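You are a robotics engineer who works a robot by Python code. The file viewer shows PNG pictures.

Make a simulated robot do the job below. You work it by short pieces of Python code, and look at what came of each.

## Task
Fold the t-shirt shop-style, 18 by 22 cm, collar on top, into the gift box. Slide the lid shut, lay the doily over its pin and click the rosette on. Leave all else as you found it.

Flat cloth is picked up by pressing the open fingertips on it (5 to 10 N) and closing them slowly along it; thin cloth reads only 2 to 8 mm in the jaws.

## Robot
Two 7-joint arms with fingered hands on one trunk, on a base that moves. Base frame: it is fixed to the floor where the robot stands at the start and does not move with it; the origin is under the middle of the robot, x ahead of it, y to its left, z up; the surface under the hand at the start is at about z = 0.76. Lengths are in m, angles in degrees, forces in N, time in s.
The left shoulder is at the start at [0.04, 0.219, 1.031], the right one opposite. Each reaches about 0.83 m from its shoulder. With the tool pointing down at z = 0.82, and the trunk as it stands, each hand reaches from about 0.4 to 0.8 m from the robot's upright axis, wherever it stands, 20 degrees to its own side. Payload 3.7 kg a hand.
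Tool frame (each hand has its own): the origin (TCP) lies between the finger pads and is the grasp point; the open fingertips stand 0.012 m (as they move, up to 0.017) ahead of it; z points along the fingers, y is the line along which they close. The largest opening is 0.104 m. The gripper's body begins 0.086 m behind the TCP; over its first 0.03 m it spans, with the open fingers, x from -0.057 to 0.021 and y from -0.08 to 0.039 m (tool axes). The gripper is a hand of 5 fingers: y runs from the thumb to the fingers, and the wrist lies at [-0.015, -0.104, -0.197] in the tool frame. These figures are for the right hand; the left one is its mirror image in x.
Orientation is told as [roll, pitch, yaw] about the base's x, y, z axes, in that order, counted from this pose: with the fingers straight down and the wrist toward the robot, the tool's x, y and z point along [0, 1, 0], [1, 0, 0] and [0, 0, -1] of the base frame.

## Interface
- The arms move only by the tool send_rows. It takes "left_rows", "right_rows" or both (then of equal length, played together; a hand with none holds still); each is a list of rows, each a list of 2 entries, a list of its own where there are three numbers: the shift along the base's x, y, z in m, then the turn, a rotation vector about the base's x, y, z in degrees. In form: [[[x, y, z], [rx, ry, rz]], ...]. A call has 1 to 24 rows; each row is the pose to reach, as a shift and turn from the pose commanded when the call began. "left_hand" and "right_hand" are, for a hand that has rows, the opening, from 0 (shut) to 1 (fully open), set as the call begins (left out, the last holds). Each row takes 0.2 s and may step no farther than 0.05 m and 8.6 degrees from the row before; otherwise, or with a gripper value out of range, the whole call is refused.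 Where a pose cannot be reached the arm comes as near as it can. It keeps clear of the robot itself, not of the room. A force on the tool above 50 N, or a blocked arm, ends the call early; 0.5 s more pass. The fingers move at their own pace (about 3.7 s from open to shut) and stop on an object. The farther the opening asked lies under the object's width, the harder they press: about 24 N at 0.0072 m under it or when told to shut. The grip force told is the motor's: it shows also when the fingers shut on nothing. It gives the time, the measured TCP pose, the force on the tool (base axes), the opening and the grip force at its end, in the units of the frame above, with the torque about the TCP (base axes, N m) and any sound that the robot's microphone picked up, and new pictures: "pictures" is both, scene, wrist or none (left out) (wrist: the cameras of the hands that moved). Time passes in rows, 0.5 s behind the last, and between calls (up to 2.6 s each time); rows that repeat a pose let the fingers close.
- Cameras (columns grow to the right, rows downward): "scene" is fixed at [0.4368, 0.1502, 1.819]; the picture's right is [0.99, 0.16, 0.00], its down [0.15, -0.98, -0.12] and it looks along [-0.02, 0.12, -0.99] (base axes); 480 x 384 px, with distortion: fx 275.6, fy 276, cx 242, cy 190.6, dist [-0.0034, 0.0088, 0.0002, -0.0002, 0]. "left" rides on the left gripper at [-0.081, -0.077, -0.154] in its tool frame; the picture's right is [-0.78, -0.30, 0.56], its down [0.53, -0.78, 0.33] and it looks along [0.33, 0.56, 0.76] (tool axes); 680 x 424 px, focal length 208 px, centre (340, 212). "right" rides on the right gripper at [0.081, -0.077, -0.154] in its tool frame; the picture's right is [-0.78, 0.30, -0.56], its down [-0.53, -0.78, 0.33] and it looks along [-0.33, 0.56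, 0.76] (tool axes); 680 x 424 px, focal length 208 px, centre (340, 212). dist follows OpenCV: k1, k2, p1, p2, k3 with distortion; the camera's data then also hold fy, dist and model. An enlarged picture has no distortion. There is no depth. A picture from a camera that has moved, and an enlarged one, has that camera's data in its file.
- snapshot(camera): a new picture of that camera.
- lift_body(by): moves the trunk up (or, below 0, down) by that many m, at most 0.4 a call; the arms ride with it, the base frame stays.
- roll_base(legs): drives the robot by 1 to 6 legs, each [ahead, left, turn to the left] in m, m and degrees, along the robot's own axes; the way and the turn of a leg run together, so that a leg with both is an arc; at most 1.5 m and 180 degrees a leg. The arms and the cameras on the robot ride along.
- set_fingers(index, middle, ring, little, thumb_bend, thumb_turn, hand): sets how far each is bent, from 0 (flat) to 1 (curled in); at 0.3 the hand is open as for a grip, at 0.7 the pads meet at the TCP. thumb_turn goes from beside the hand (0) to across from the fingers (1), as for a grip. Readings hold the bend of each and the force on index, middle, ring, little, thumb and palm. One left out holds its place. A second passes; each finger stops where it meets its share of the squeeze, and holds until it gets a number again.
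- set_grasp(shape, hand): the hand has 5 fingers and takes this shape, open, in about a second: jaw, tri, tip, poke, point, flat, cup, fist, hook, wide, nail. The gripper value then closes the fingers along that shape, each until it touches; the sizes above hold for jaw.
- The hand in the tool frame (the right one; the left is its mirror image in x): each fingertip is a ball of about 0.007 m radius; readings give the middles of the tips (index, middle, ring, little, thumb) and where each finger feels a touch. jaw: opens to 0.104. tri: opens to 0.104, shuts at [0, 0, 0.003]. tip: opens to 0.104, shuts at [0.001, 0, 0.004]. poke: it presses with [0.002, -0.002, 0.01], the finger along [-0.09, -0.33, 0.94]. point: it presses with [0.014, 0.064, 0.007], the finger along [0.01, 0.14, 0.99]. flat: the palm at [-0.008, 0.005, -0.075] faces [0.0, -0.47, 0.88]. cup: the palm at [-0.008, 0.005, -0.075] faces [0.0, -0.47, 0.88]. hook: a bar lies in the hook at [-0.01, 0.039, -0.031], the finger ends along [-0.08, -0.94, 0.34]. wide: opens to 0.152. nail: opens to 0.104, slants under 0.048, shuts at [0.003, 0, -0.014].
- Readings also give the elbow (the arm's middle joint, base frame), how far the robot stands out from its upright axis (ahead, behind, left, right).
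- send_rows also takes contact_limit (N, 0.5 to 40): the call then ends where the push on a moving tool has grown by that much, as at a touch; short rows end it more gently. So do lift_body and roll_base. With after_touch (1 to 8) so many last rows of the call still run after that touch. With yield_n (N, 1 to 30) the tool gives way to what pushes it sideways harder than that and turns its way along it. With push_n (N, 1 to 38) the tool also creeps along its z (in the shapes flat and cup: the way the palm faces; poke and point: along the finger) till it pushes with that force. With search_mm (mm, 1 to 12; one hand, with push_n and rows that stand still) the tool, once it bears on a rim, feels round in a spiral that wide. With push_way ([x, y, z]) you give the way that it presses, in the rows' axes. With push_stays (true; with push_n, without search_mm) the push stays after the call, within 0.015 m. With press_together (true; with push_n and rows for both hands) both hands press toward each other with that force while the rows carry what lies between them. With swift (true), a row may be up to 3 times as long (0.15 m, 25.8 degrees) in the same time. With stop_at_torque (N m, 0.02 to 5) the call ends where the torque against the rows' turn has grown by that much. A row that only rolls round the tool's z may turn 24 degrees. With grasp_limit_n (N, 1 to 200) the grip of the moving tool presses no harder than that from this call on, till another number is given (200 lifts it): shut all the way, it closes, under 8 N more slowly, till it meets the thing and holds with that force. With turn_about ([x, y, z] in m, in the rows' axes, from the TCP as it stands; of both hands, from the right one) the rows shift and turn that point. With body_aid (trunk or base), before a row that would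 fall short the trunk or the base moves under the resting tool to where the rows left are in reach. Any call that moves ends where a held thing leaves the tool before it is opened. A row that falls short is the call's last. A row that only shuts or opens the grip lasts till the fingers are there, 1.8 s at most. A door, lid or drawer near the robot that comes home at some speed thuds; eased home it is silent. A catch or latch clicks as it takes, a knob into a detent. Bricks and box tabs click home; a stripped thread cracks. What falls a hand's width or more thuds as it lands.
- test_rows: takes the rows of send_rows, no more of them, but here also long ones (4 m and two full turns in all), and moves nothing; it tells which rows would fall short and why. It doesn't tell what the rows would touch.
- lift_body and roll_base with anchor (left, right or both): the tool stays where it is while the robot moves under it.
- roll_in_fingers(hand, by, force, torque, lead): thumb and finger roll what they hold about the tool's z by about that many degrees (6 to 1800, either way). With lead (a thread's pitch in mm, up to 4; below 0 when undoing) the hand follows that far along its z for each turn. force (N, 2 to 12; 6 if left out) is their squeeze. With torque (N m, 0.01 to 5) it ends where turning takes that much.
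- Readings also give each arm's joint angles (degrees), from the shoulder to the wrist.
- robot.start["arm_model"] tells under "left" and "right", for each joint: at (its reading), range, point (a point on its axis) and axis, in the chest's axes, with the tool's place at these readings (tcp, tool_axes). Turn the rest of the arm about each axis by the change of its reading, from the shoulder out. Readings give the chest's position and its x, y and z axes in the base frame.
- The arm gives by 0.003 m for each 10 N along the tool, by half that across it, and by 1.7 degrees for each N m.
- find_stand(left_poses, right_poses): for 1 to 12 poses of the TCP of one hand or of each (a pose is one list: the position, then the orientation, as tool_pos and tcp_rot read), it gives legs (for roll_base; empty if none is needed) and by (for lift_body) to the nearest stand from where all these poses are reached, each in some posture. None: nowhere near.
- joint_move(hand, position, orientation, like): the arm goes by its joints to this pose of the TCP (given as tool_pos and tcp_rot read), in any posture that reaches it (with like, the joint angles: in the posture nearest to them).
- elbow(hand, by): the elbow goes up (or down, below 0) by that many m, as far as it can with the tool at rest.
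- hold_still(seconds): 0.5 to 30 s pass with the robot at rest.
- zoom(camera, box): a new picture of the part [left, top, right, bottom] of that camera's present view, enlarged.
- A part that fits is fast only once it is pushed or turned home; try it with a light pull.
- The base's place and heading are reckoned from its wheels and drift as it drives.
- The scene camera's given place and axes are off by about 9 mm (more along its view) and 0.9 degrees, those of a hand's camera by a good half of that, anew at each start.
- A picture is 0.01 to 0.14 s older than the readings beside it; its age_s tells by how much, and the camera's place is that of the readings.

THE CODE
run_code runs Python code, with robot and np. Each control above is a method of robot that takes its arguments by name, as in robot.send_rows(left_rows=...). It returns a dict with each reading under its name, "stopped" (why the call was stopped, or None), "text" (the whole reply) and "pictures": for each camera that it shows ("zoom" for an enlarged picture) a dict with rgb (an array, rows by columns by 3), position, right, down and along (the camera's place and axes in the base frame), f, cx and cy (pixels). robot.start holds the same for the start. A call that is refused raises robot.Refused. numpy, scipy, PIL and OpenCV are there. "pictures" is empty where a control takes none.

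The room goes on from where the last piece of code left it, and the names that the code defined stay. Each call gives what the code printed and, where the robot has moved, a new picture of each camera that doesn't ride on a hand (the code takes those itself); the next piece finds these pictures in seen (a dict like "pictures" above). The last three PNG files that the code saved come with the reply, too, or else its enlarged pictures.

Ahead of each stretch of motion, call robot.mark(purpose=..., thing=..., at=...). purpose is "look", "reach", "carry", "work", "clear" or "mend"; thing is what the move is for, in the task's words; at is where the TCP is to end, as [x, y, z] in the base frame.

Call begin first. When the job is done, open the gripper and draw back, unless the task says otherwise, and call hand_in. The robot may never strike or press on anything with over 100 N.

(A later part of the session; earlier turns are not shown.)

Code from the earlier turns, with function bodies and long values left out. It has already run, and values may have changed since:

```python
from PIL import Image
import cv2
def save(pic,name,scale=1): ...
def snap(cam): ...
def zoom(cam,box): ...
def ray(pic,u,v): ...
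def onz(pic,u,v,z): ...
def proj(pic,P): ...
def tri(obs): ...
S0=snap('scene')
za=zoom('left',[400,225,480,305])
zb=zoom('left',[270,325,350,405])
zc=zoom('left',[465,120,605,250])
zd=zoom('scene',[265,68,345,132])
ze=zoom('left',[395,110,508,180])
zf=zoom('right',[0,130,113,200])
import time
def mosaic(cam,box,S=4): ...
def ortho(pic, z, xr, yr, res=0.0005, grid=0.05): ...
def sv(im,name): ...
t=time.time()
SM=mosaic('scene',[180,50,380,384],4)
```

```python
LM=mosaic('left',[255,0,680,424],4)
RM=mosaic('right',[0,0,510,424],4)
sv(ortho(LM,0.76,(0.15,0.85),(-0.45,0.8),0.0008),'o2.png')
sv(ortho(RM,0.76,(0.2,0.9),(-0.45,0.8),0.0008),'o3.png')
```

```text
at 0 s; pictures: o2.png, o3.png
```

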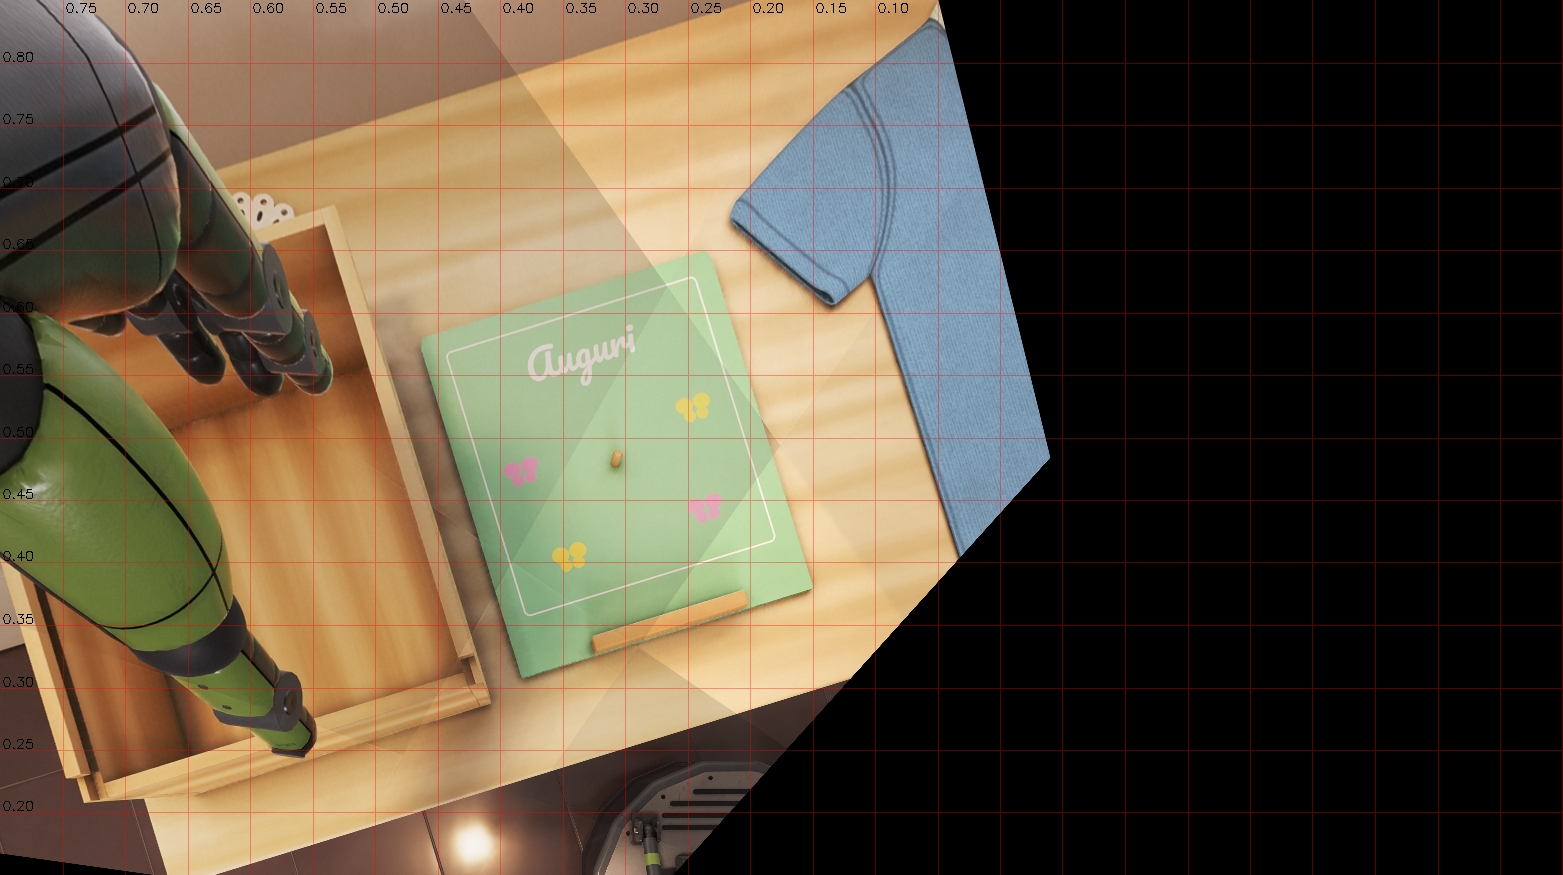

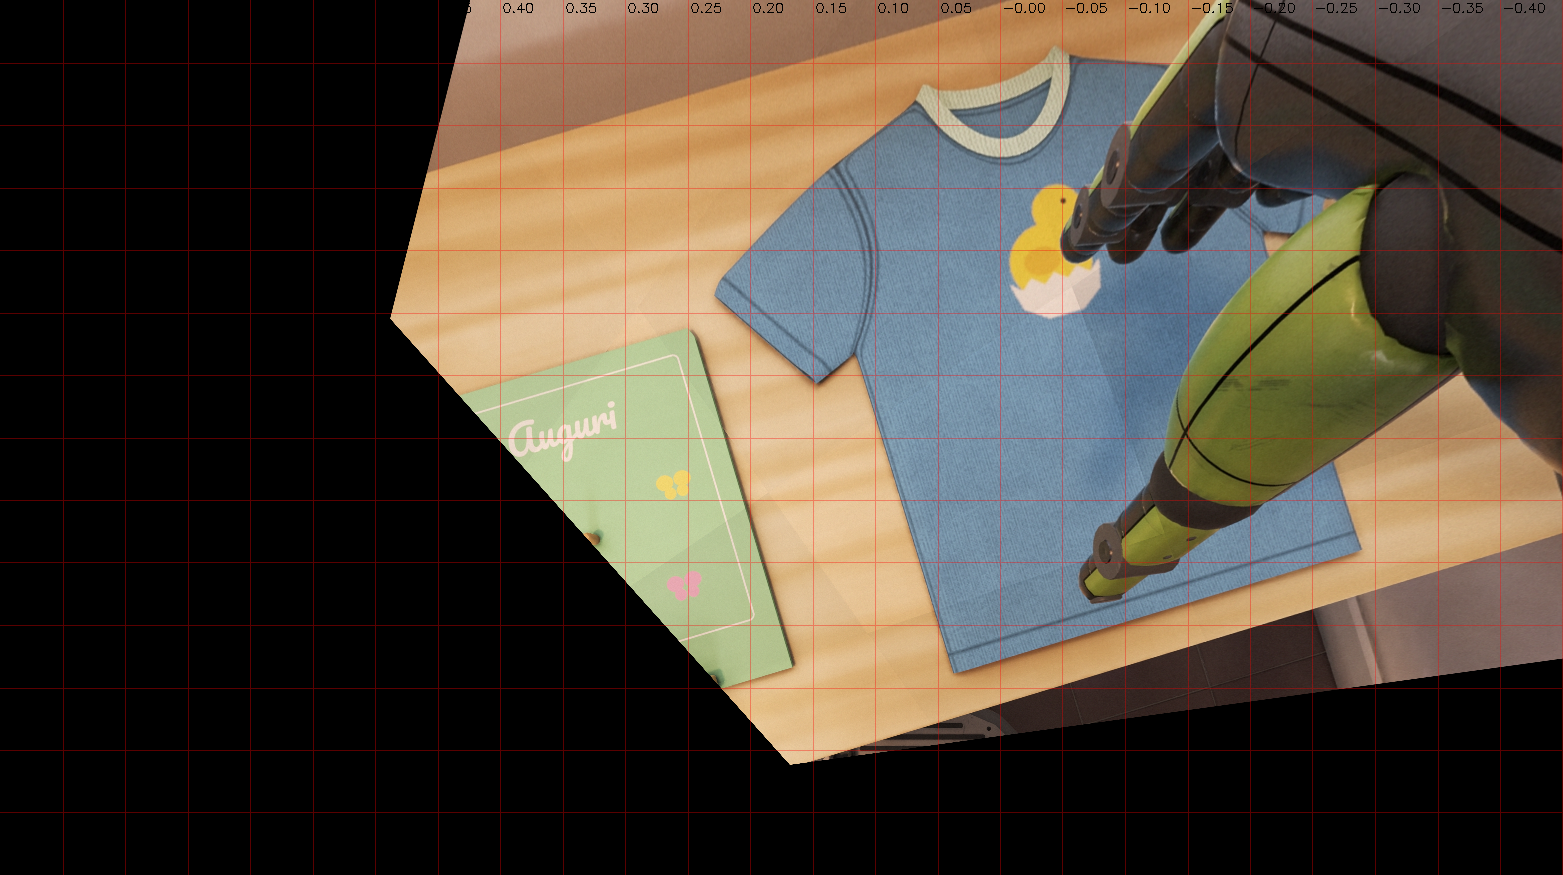

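```python
a=zoom('left',[415,10,528,80+0]); save(a,'za.png',2)
b=zoom('right',[190,320,303,390]); save(b,'zb.png',2)
c=zoom('right',[275,120,388,190]); save(c,'zc.png',2)
```

```text
at 0 s; pictures: za.png, zb.png, zc.png
```

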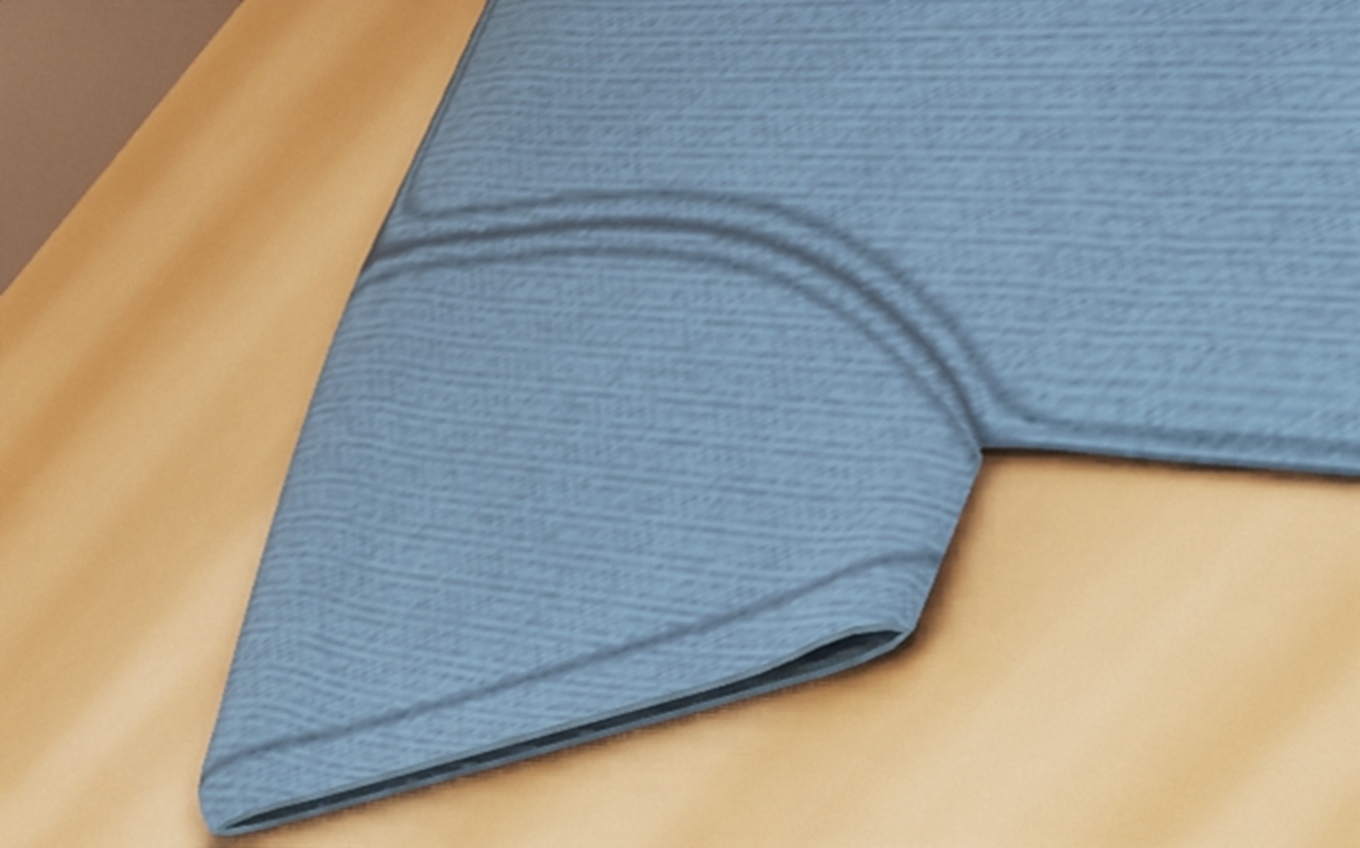

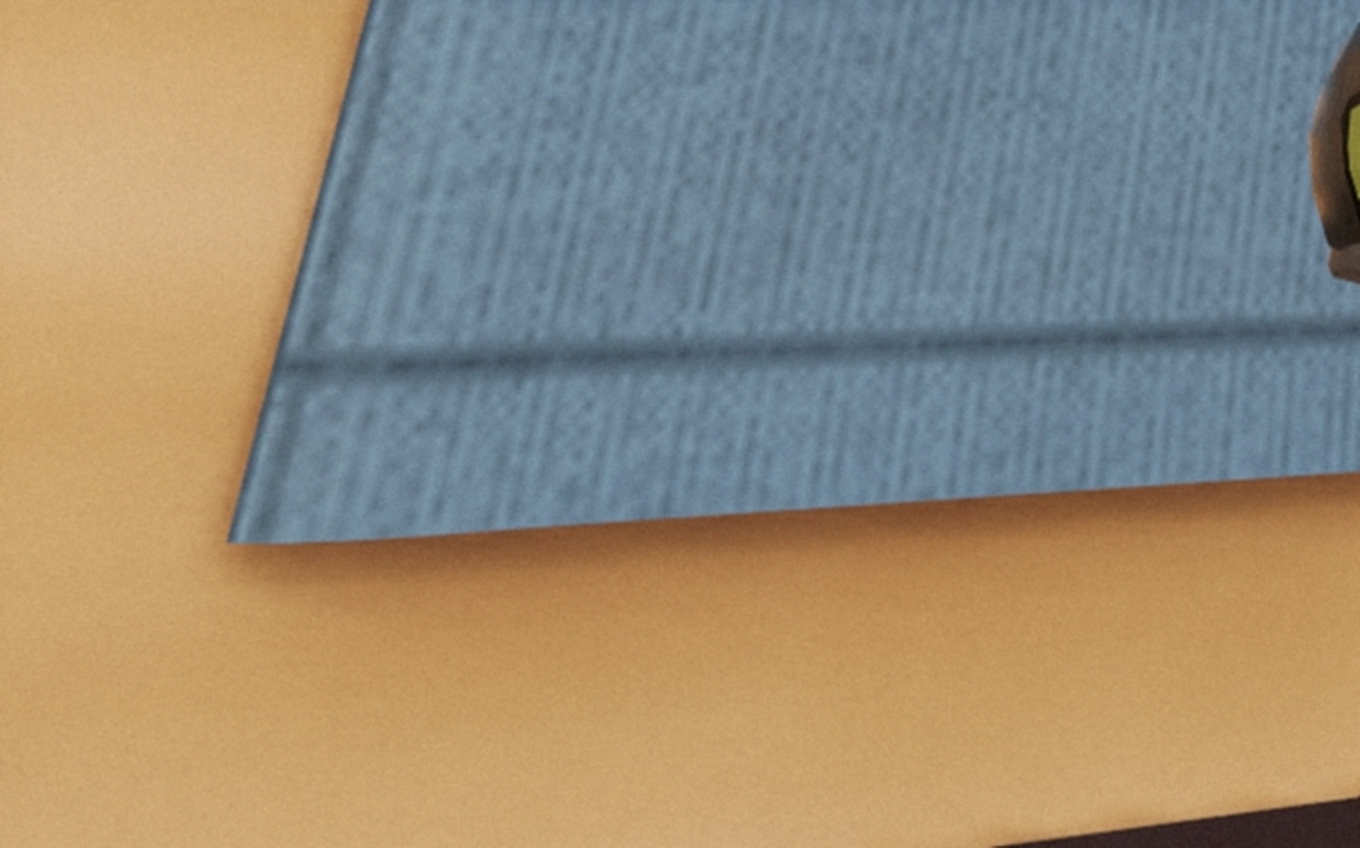

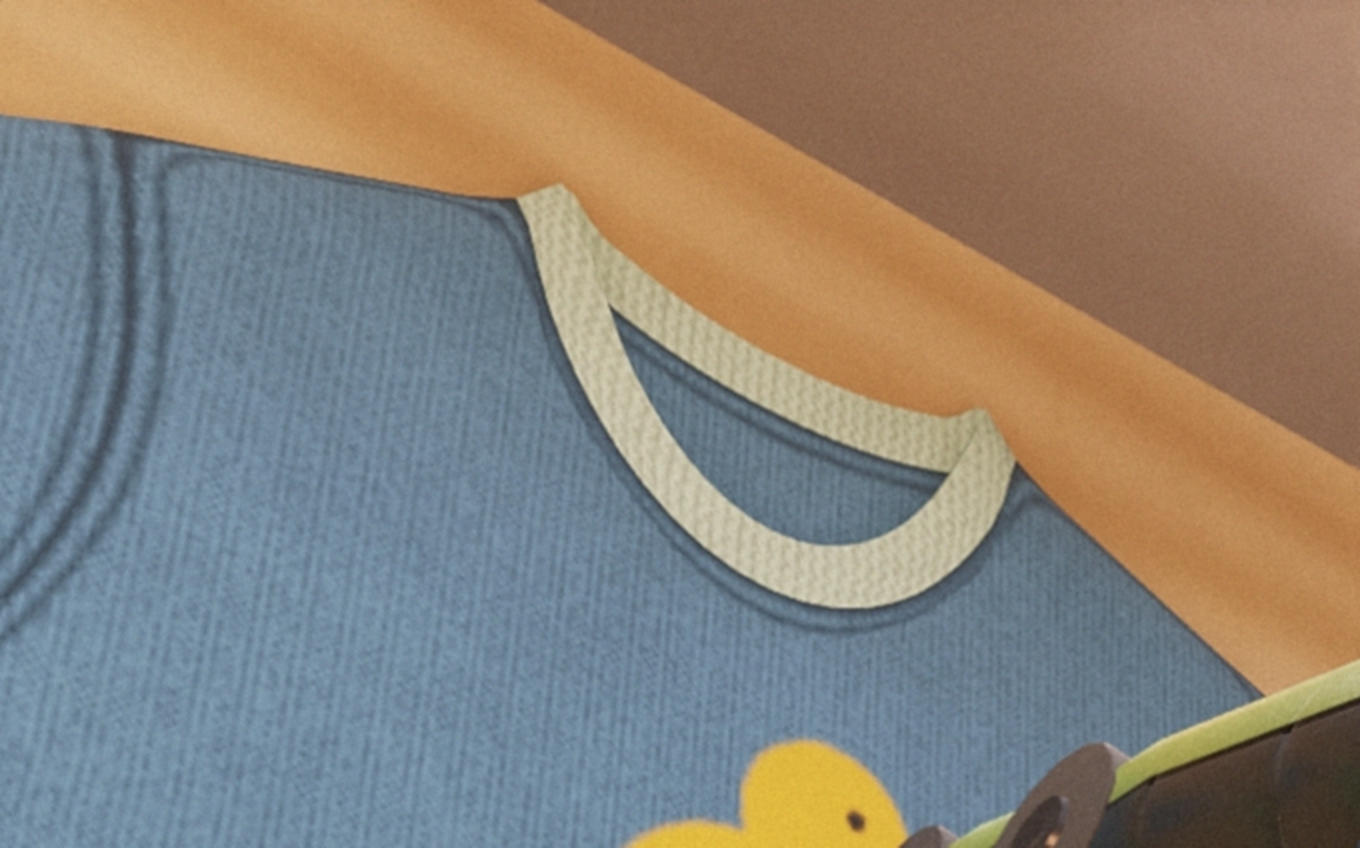

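```python
from scipy.optimize import least_squares
from scipy.spatial.transform import Rotation as Rot
def o2w(c,r,x1,y1=0.8,res=0.0008,z=0.76): return np.array([x1-r*res,y1-c*res,z])
def patch(pic,P,half,res=0.0003,z=None):
    return ortho(pic,P[2] if z is None else z,(P[0]-half,P[0]+half),(P[1]-half,P[1]+half),res,grid=0)
feats={ # name: scene, left, right (ortho px)
 'bYR':((662,433),(693,407),(674,484)),
 'bPR':((672,531),(705,507),(685,585)),
 'bPL':((496,494),(521,471),None),
 'bYL':((541,577),(569,557),None),
 'fFR':((665,308),(694,277),(677,355)),
 'fNR':((739,562),(775,540),(754,617)),
 'fFL':((425,378),(447,353),None),
 'fNL':((499,633),(528,615),None),
 'Aug':((556,385),(582,357),(563,433)),
 'armpit':((836,307),(871,275),(856,354)),
 'slv':((799,335),(833,306),(818,384)),
 'egg':((1015,255),None,(1039,298)),
 'collar':((980,110),None,(1003,150)),
 'hemR':((1323,497),None,(1361,549)),
 'shseam':((820,128),(853,87),(838,168)),
}
def gray(im): 
    g=cv2.cvtColor(im,cv2.COLOR_RGB2LAB).astype(np.float32)
    g=cv2.GaussianBlur(g,(0,0),2.0)
    return g-cv2.GaussianBlur(g,(0,0),15)
obs0={}
for n,(s,l,r) in feats.items():
    Ps=o2w(*s,0.85); h=0.018 if n!='Aug' else 0.03
    T=gray(patch(SM,Ps,h+0.01)); k=int(0.01/0.0003); T=T[k:-k,k:-k]
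    obs0[n]={'S':proj(SM,Ps)}
    for key,pic,pt,x1 in (('L',LM,l,0.85),('R',RM,r,0.9)):
        if pt is None: continue
        P=o2w(*pt,x1)
        I=gray(ortho(pic,0.76,(P[0]-(h+0.01)*1.04,P[0]+(h+0.01)*1.04),(P[1]-(h+0.01)*1.04,P[1]+(h+0.01)*1.04),0.0003*1.04,0))
        m=cv2.matchTemplate(I,T,cv2.TM_CCOEFF_NORMED); _,mx,_,loc=cv2.minMaxLoc(m)
        d=(np.array(loc)-k)*0.0003*1.04
        P2=P+np.array([-d[1],-d[0],0])
        obs0[n][key]=proj(pic,P2); print(n,key,round(mx,2),d)
```

```text
bYR L 0.97 [ 0.0003 -0.0006]
bYR R 0.96 [ 0.     -0.0003]
bPR L 0.96 [0.     0.0006]
bPR R 0.96 [-0.0006  0.0006]
bPL L 0.98 [0.0009 0.0006]
bYL L 0.97 [0.0003 0.    ]
fFR L 0.62 [0.0006 0.    ]
fFR R 0.93 [ 0.     -0.0006]
fNR L 0.73 [ 0.     -0.0003]
fNR R 0.94 [0.0006 0.0006]
fFL L 0.88 [0.0003 0.    ]
fNL L 0.91 [-0.0009  0.0003]
Aug L 0.95 [0.0006 0.0009]
Aug R 0.71 [0.0006 0.0009]
armpit L 0.68 [-0.0006  0.0028]
armpit R 0.82 [-0.0009  0.0003]
slv L 0.54 [ 0.0025 -0.0022]
slv R 0.82 [-0.0006 -0.0009]
egg R 0.98 [0.0009 0.0003]
collar R 0.97 [ 0.     -0.0003]
hemR R 0.93 [0. 0.]
shseam L 0.94 [0.0016 0.0006]
shseam R 0.94 [0.0006 0.0016]
at 0 s; pictures: none, as the robot has not moved
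```

```python
def corr(pic,p):
    R=Rot.from_rotvec(p[3:6]).as_matrix()
    q=dict(pic); q['position']=np.array(pic['position'])+p[:3]
    for k in('right','down','along'): q[k]=R@np.array(pic[k])
    return q
names=list(obs0)
lidn=['bYR','bPR','bPL','bYL','fFR','fNR','fFL','fNL','Aug']
def res0(x):
    cams={'S':corr(SM,x[0:6]),'L':corr(LM,x[6:12]),'R':corr(RM,x[12:18])}
    zl,zs=x[18:20]; r=[]
    for i,n in enumerate(names):
        P=np.array([x[20+2*i],x[21+2*i],zl if n in lidn else zs])
        for k,uv in obs0[n].items():
            r+=list((proj(cams[k],P)-uv)/(0.7 if n in lidn+['egg','collar'] else 2.5))
    r+=list(x[0:3]/[0.005,0.005,0.009])+list(x[3:6]/np.radians(0.55))
    for o in(6,12): r+=list(x[o:o+3]/0.004)+list(x[o+3:o+6]/np.radians(0.35))
    r.append((zl-zs)/0.002)
    return np.array(r)
x0=np.r_[np.zeros(18),0.77,0.77,np.concatenate([onz(SM,*obs0[n]['S'],0.77)[:2] for n in names])]
s=least_squares(res0,x0,x_scale=0.01)
X=s.x
print(s.cost,X[18:20])
for o in(0,6,12): print(X[o:o+3],np.degrees(X[o+3:o+6]))
cov=np.linalg.inv(s.jac.T@s.jac); print(np.sqrt(np.diag(cov))[18:24])
for i,n in enumerate(names): print(n,X[20+2*i:22+2*i])
SC=corr(SM,X[:6])
im=SM['rgb'].copy()
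def Rtool(rot): return Rot.from_euler('xyz',rot,degrees=True).as_matrix()@np.array([[0,1,0],[1,0,0],[0,0,-1.]])
for h in('left','right'):
    for tp in robot.start[h+'_fingertips']:
        P=np.array(robot.start[h+'_tool_pos'])+Rtool(robot.start[h+'_tcp_rot'])@tp
        cv2.circle(im,tuple(int(round(a)) for a in proj(SC,P)),9,(255,0,0),1)
        cv2.circle(im,tuple(int(round(a)) for a in proj(SM,P)),2,(0,0,255),-1)
a=im[100:350,0:300]; b=im[750:1000,150:450]
sv(cv2.resize(np.hstack([a,b]),None,fx=2.5,fy=2.5,interpolation=cv2.INTER_CUBIC),'o1.png')
```

```text
6.200796597134934 [0.7814 0.7807]
[ 0.0019 -0.0041 -0.0006] [-0.611  -0.2423  0.3133]
[-0.0003  0.0005 -0.0004] [ 0.0767 -0.0824 -0.2671]
[-0.001   0.0022  0.0005] [-0.1366 -0.3405  0.1574]
[0.0052 0.0053 0.0035 0.003  0.0032 0.0029]
bYR [0.508  0.2529]
bPR [0.4311 0.2448]
bPL [0.4593 0.3823]
bYL [0.3947 0.347 ]
fFR [0.6058 0.2513]
fNR [0.4072 0.1918]
fFL [0.5495 0.4383]
fNL [0.3508 0.3793]
Aug [0.545  0.3361]
armpit [0.6063 0.1176]
slv [0.5851 0.1451]
egg [ 0.6497 -0.0232]
collar [0.7632 0.005 ]
hemR [ 0.4605 -0.2666]
shseam [0.7477 0.1297]
at 0 s; pictures: o1.png
```

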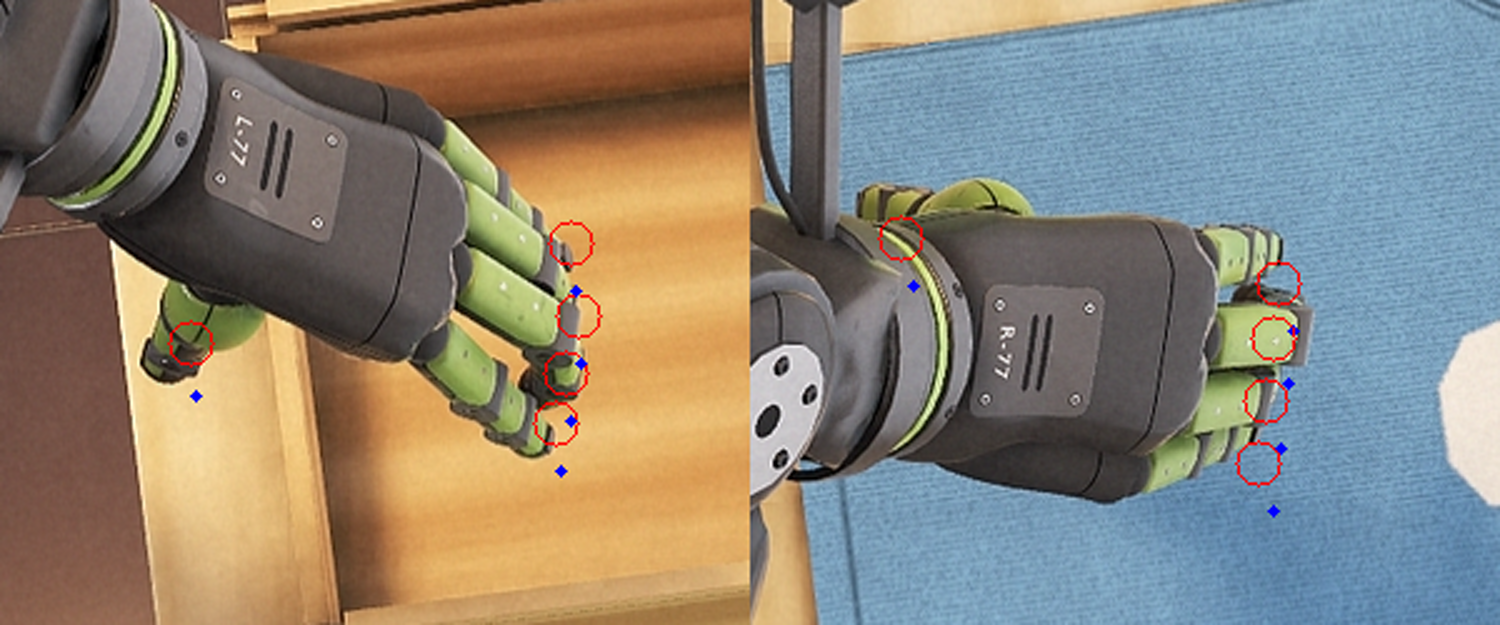

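```python
LC=corr(LM,X[6:12]); RC=corr(RM,X[12:18])
S0c=corr(S0,X[:6])
a=zoom('scene',[60,160,240,304]); save(a,'za.png',2.5); ZB=corr(a,X[:6])
b=zoom('left',[500,200,680,424]); save(b,'zb.png',2); ZL=corr(b,X[6:12])
for nm,(u,v) in dict(tNR=(678,1150),tFR=(1106,1087),tFL=(952,197),tN=(600,500),tN2=(650,950)).items():
    print(nm,onz(S0c,u/3-0.33,v/3-0.33,0.772))
for nm,(u,v) in dict(w1=(892,195),w2=(975,0),w3=(1020,1105),w4=(1030,1150)).items():
    print(nm,onz(S0c,u/3-0.33,v/3-0.33,0.0))
c=zoom('scene',[250,0,380,104]); save(c,'zc.png',2)
```

```text
tNR [ 0.4767 -0.4308  0.772 ]
tFR [ 0.9694 -0.2796  0.772 ]
tFL [0.6395 0.803  0.772 ]
tN [0.2474 0.3222 0.772 ]
tN2 [ 0.4052 -0.213   0.772 ]
w1 [0.6491 1.2699 0.    ]
w2 [0.7757 1.7875 0.    ]
w3 [ 1.1892 -0.6574  0.    ]
w4 [ 1.22 -0.74  0.  ]
at 0 s; pictures: za.png, zb.png, zc.png
```

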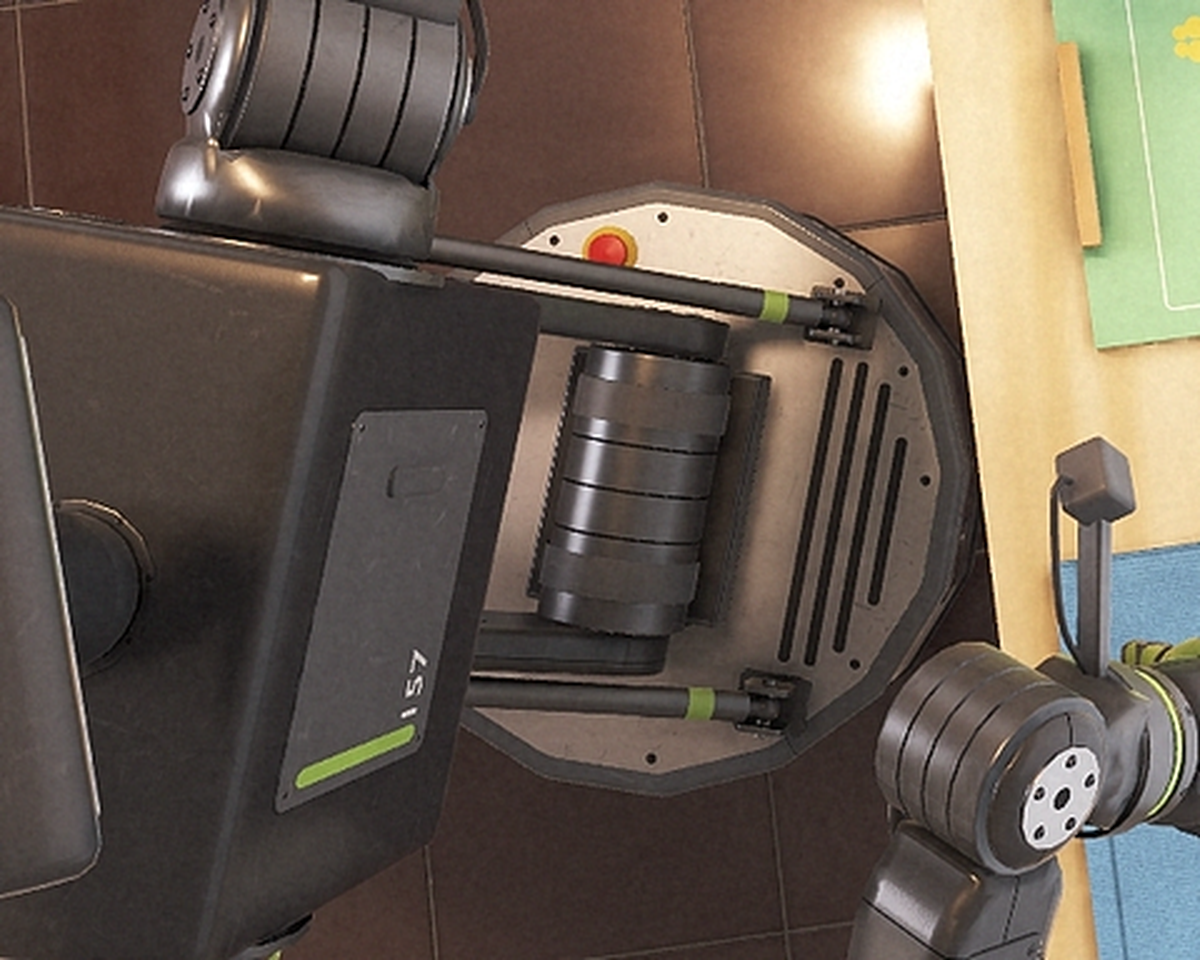

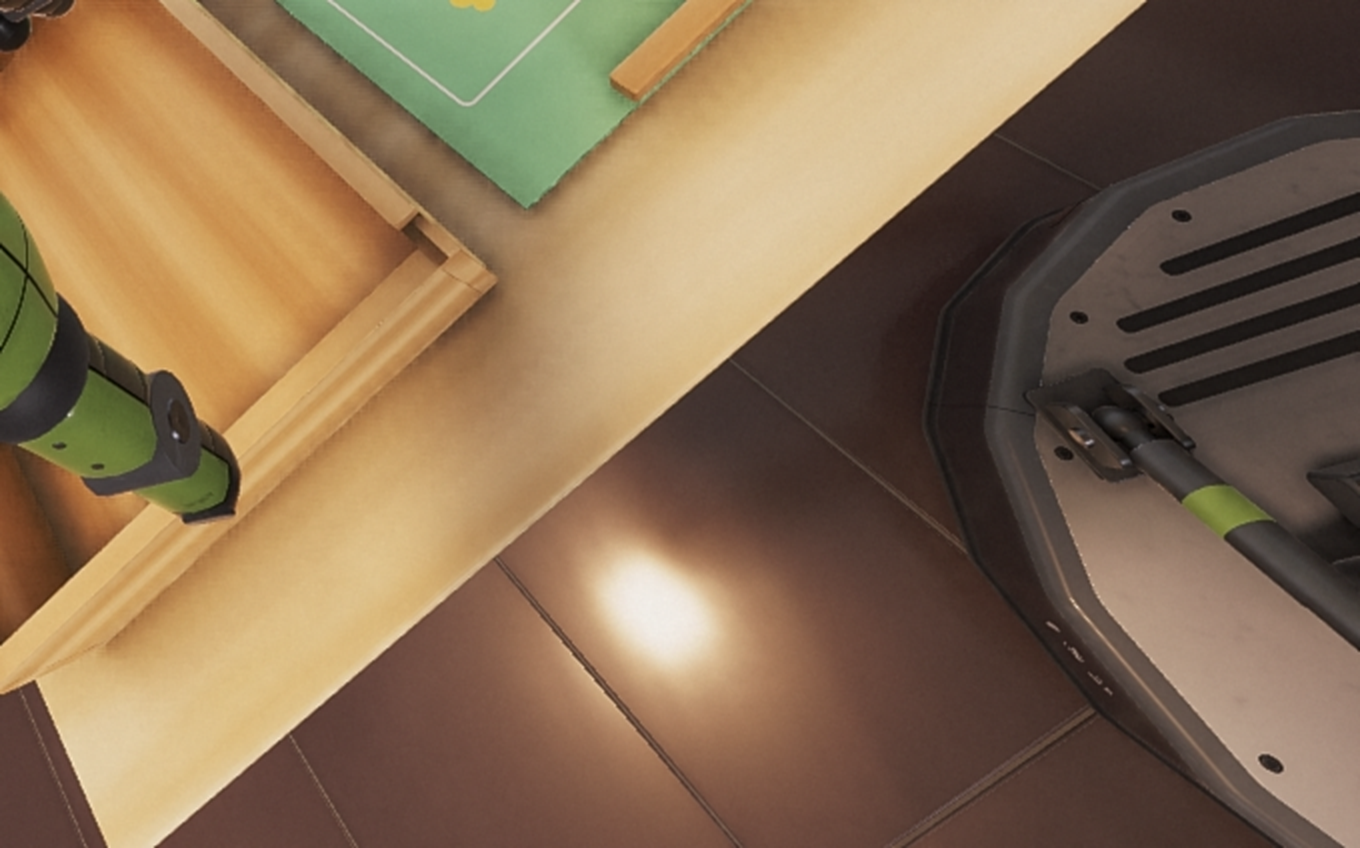

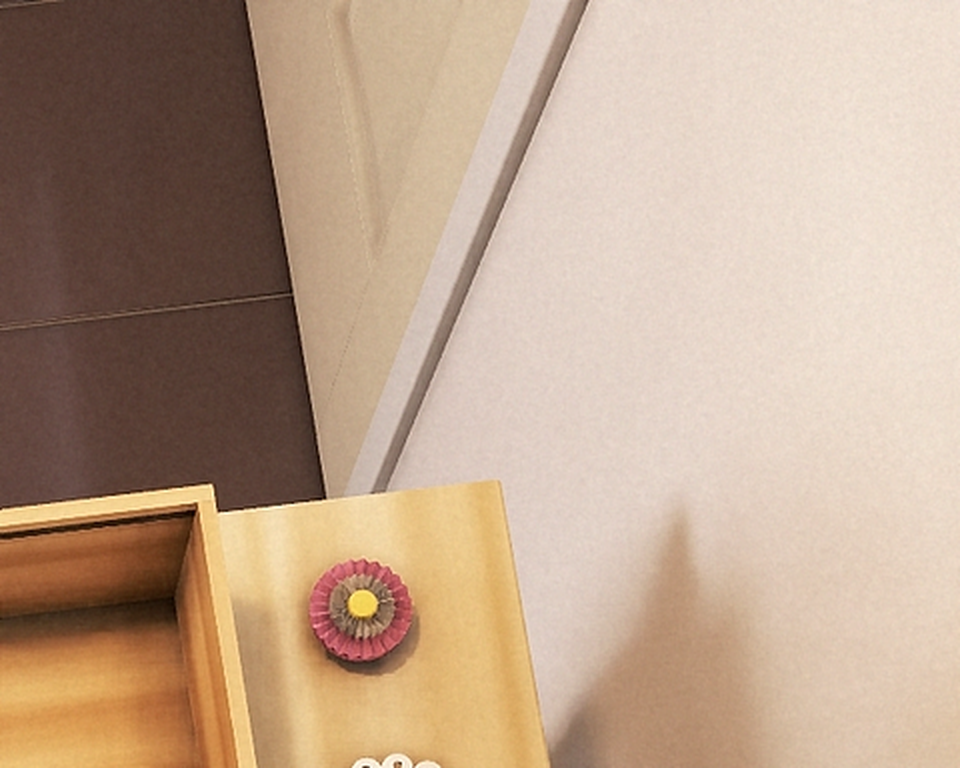

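```python
TH=np.radians(16.95)
EU=np.array([np.cos(TH),np.sin(TH),0]); EV=np.array([-np.sin(TH),np.cos(TH),0]); EZ=np.array([0,0,1.])
RT=np.stack([EU,EV,EZ],1)
def W(u,v=None,z=None):
    p=np.array(u if v is None else [u,v,z],float); return RT@p
def T(p): return RT.T@np.array(p,float)
def tpic(pic):
    q=dict(pic)
    for k in('position','right','down','along'): q[k]=RT.T@np.array(pic[k])
    return q
sv(ortho(tpic(SC),0.774,(0.3,0.87),(-0.58,0.1),0.0005),'o1.png')
sv(ortho(tpic(RC),0.778,(0.3,0.87),(-0.58,0.1),0.0005),'o2.png')
AM=robot.start['arm_model']
def fk(h,q,full=False):
    m=AM[h]; R=np.eye(3); t=np.zeros(3); pts=[];axs=[]
    for i in range(7):
        a=R@np.array(m['axis'][i]); a/=np.linalg.norm(a); p=R@np.array(m['point'][i])+t
        pts.append(p);axs.append(a)
        Ri=Rot.from_rotvec(a*np.radians(q[i]-m['at'][i])).as_matrix()
        R=Ri@R; t=Ri@(t-p)+p
    P=R@np.array(m['tcp'])+t; A=R@np.array(m['tool_axes']).T
    return (P,A,np.array(pts),np.array(axs)) if full else (P,A)
for h in('left','right'):
    P,A,pts,axs=fk(h,[0,0,0,2,0,0,0],True); print(h,P);print(A);print(pts);print(axs)
```

```text
left [ 0.0226  0.2036 -0.8309]
[[-0.0001  0.8196 -0.573 ]
 [ 1.      0.0012  0.0016]
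 [ 0.002  -0.573  -0.8195]]
[[ 0.0394  0.1485  0.0009]
 [ 0.0394  0.217   0.0011]
 [ 0.0394  0.2172 -0.094 ]
 [ 0.0596  0.2176 -0.3161]
 [ 0.043   0.2178 -0.4104]
 [ 0.05    0.2182 -0.6094]
 [ 0.0519  0.2183 -0.6644]]
[[ 0.     -1.     -0.0021]
 [ 1.     -0.      0.0006]
 [-0.0006 -0.0021  1.    ]
 [ 0.0001 -1.     -0.0021]
 [-0.0355 -0.002   0.9994]
 [ 0.     -1.     -0.002 ]
 [-0.0355 -0.0021  0.9994]]
right [ 0.0228 -0.2046 -0.8318]
[[ 0.0001  0.8197 -0.5729]
 [ 1.      0.0011  0.0017]
 [ 0.002  -0.5729 -0.8196]]
[[ 0.0394 -0.1528  0.0003]
 [ 0.0394 -0.2213  0.0001]
 [ 0.0395 -0.2211 -0.095 ]
 [ 0.0597 -0.2206 -0.317 ]
 [ 0.043  -0.2204 -0.4114]
 [ 0.0502 -0.22   -0.6103]
 [ 0.0522 -0.22   -0.6652]]
[[ 0.     -1.     -0.0021]
 [-1.     -0.0001 -0.0007]
 [ 0.0007  0.002  -1.    ]
 [-0.0001 -1.     -0.002 ]
 [ 0.0356  0.002  -0.9994]
 [-0.     -1.     -0.002 ]
 [ 0.0357  0.002  -0.9994]]
at 0 s; pictures: o1.png, o2.png
```

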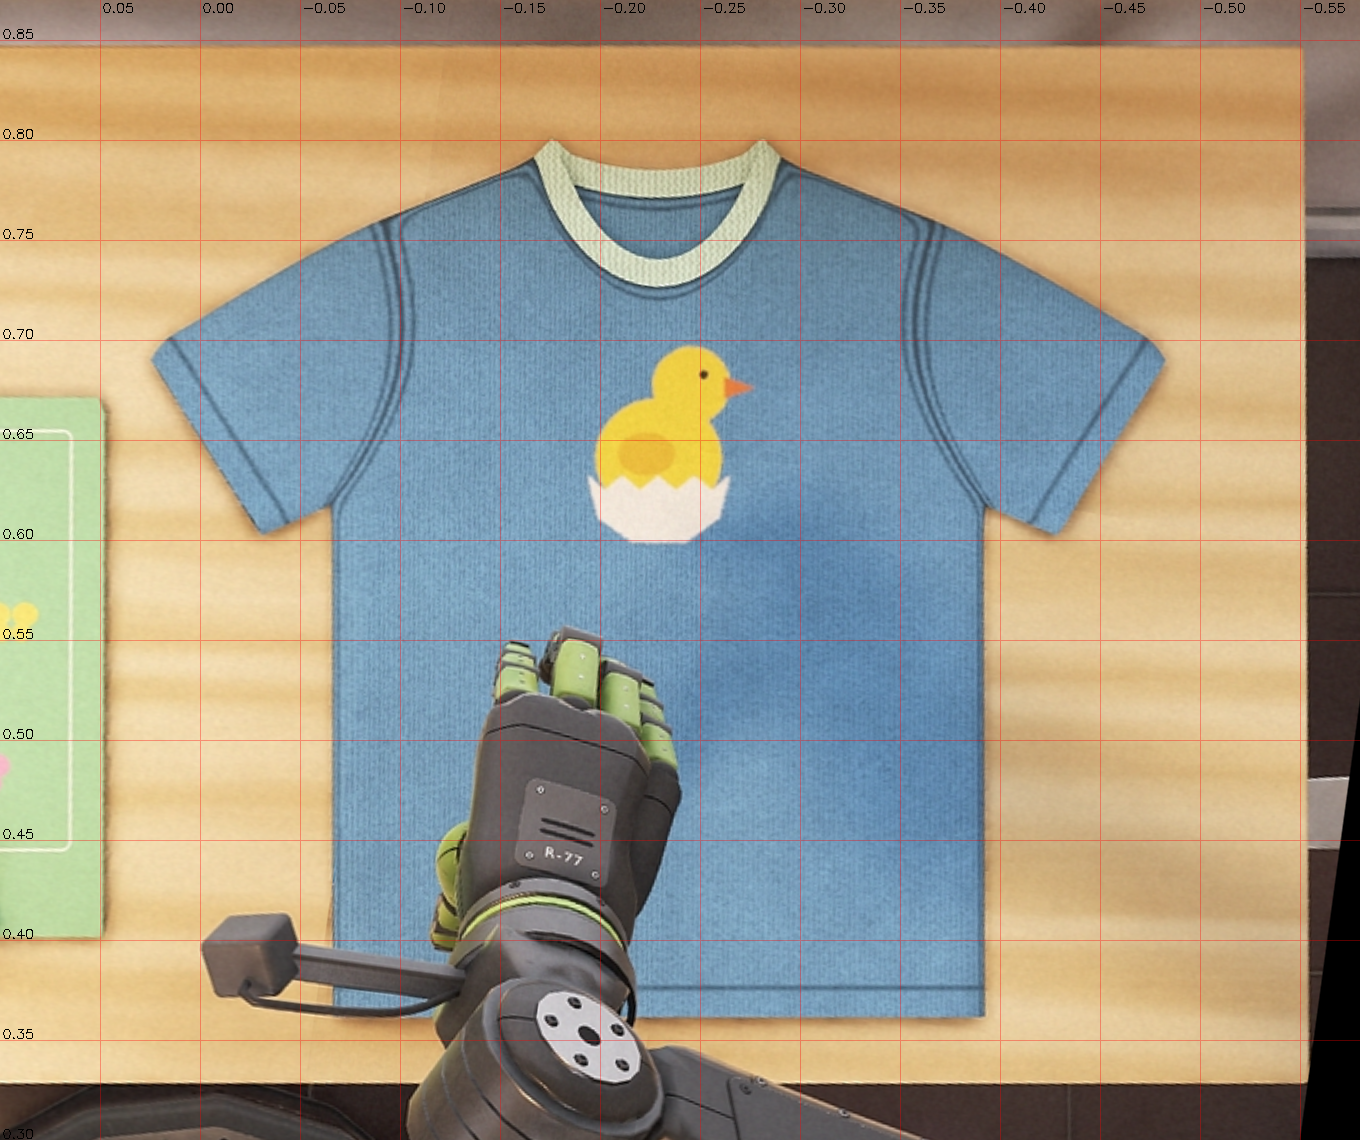

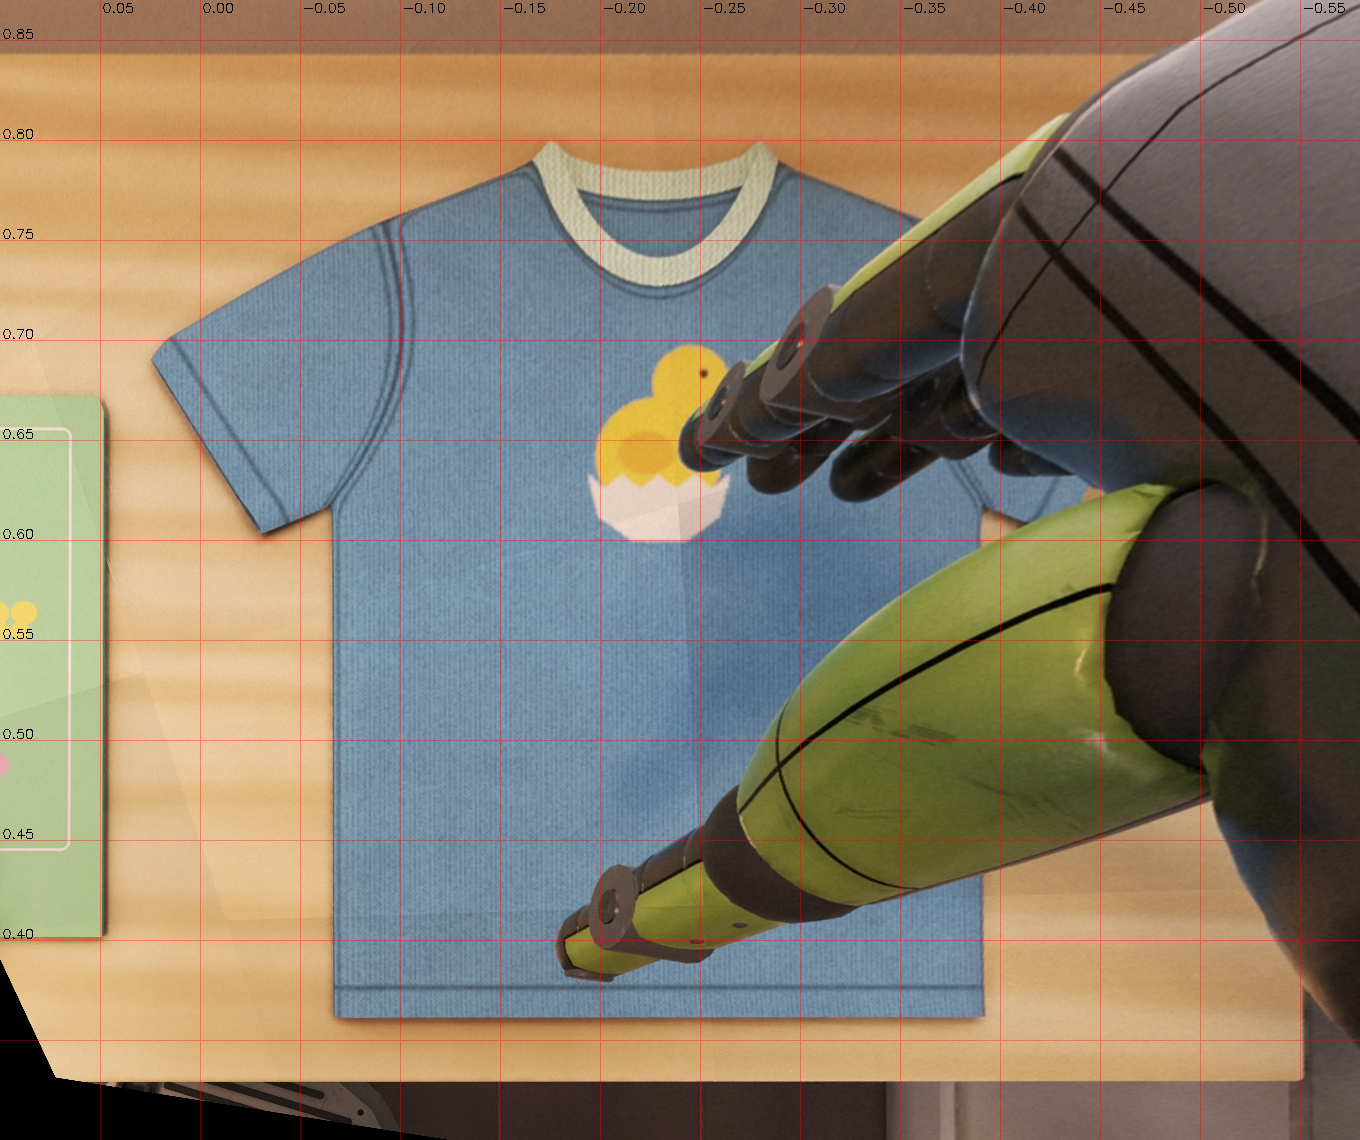

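```python
a=zoom('right',[330,310,510,424]); save(a,'za.png',2); ZR=corr(a,X[12:18])
b=zoom('scene',[40,300,400,384]); save(b,'zb.png',3); ZB2=corr(b,X[:6])
c=zoom('left',[170,320,380,424]); save(c,'zc.png',2)
```

```text
at 0 s; pictures: za.png, zb.png, zc.png
```

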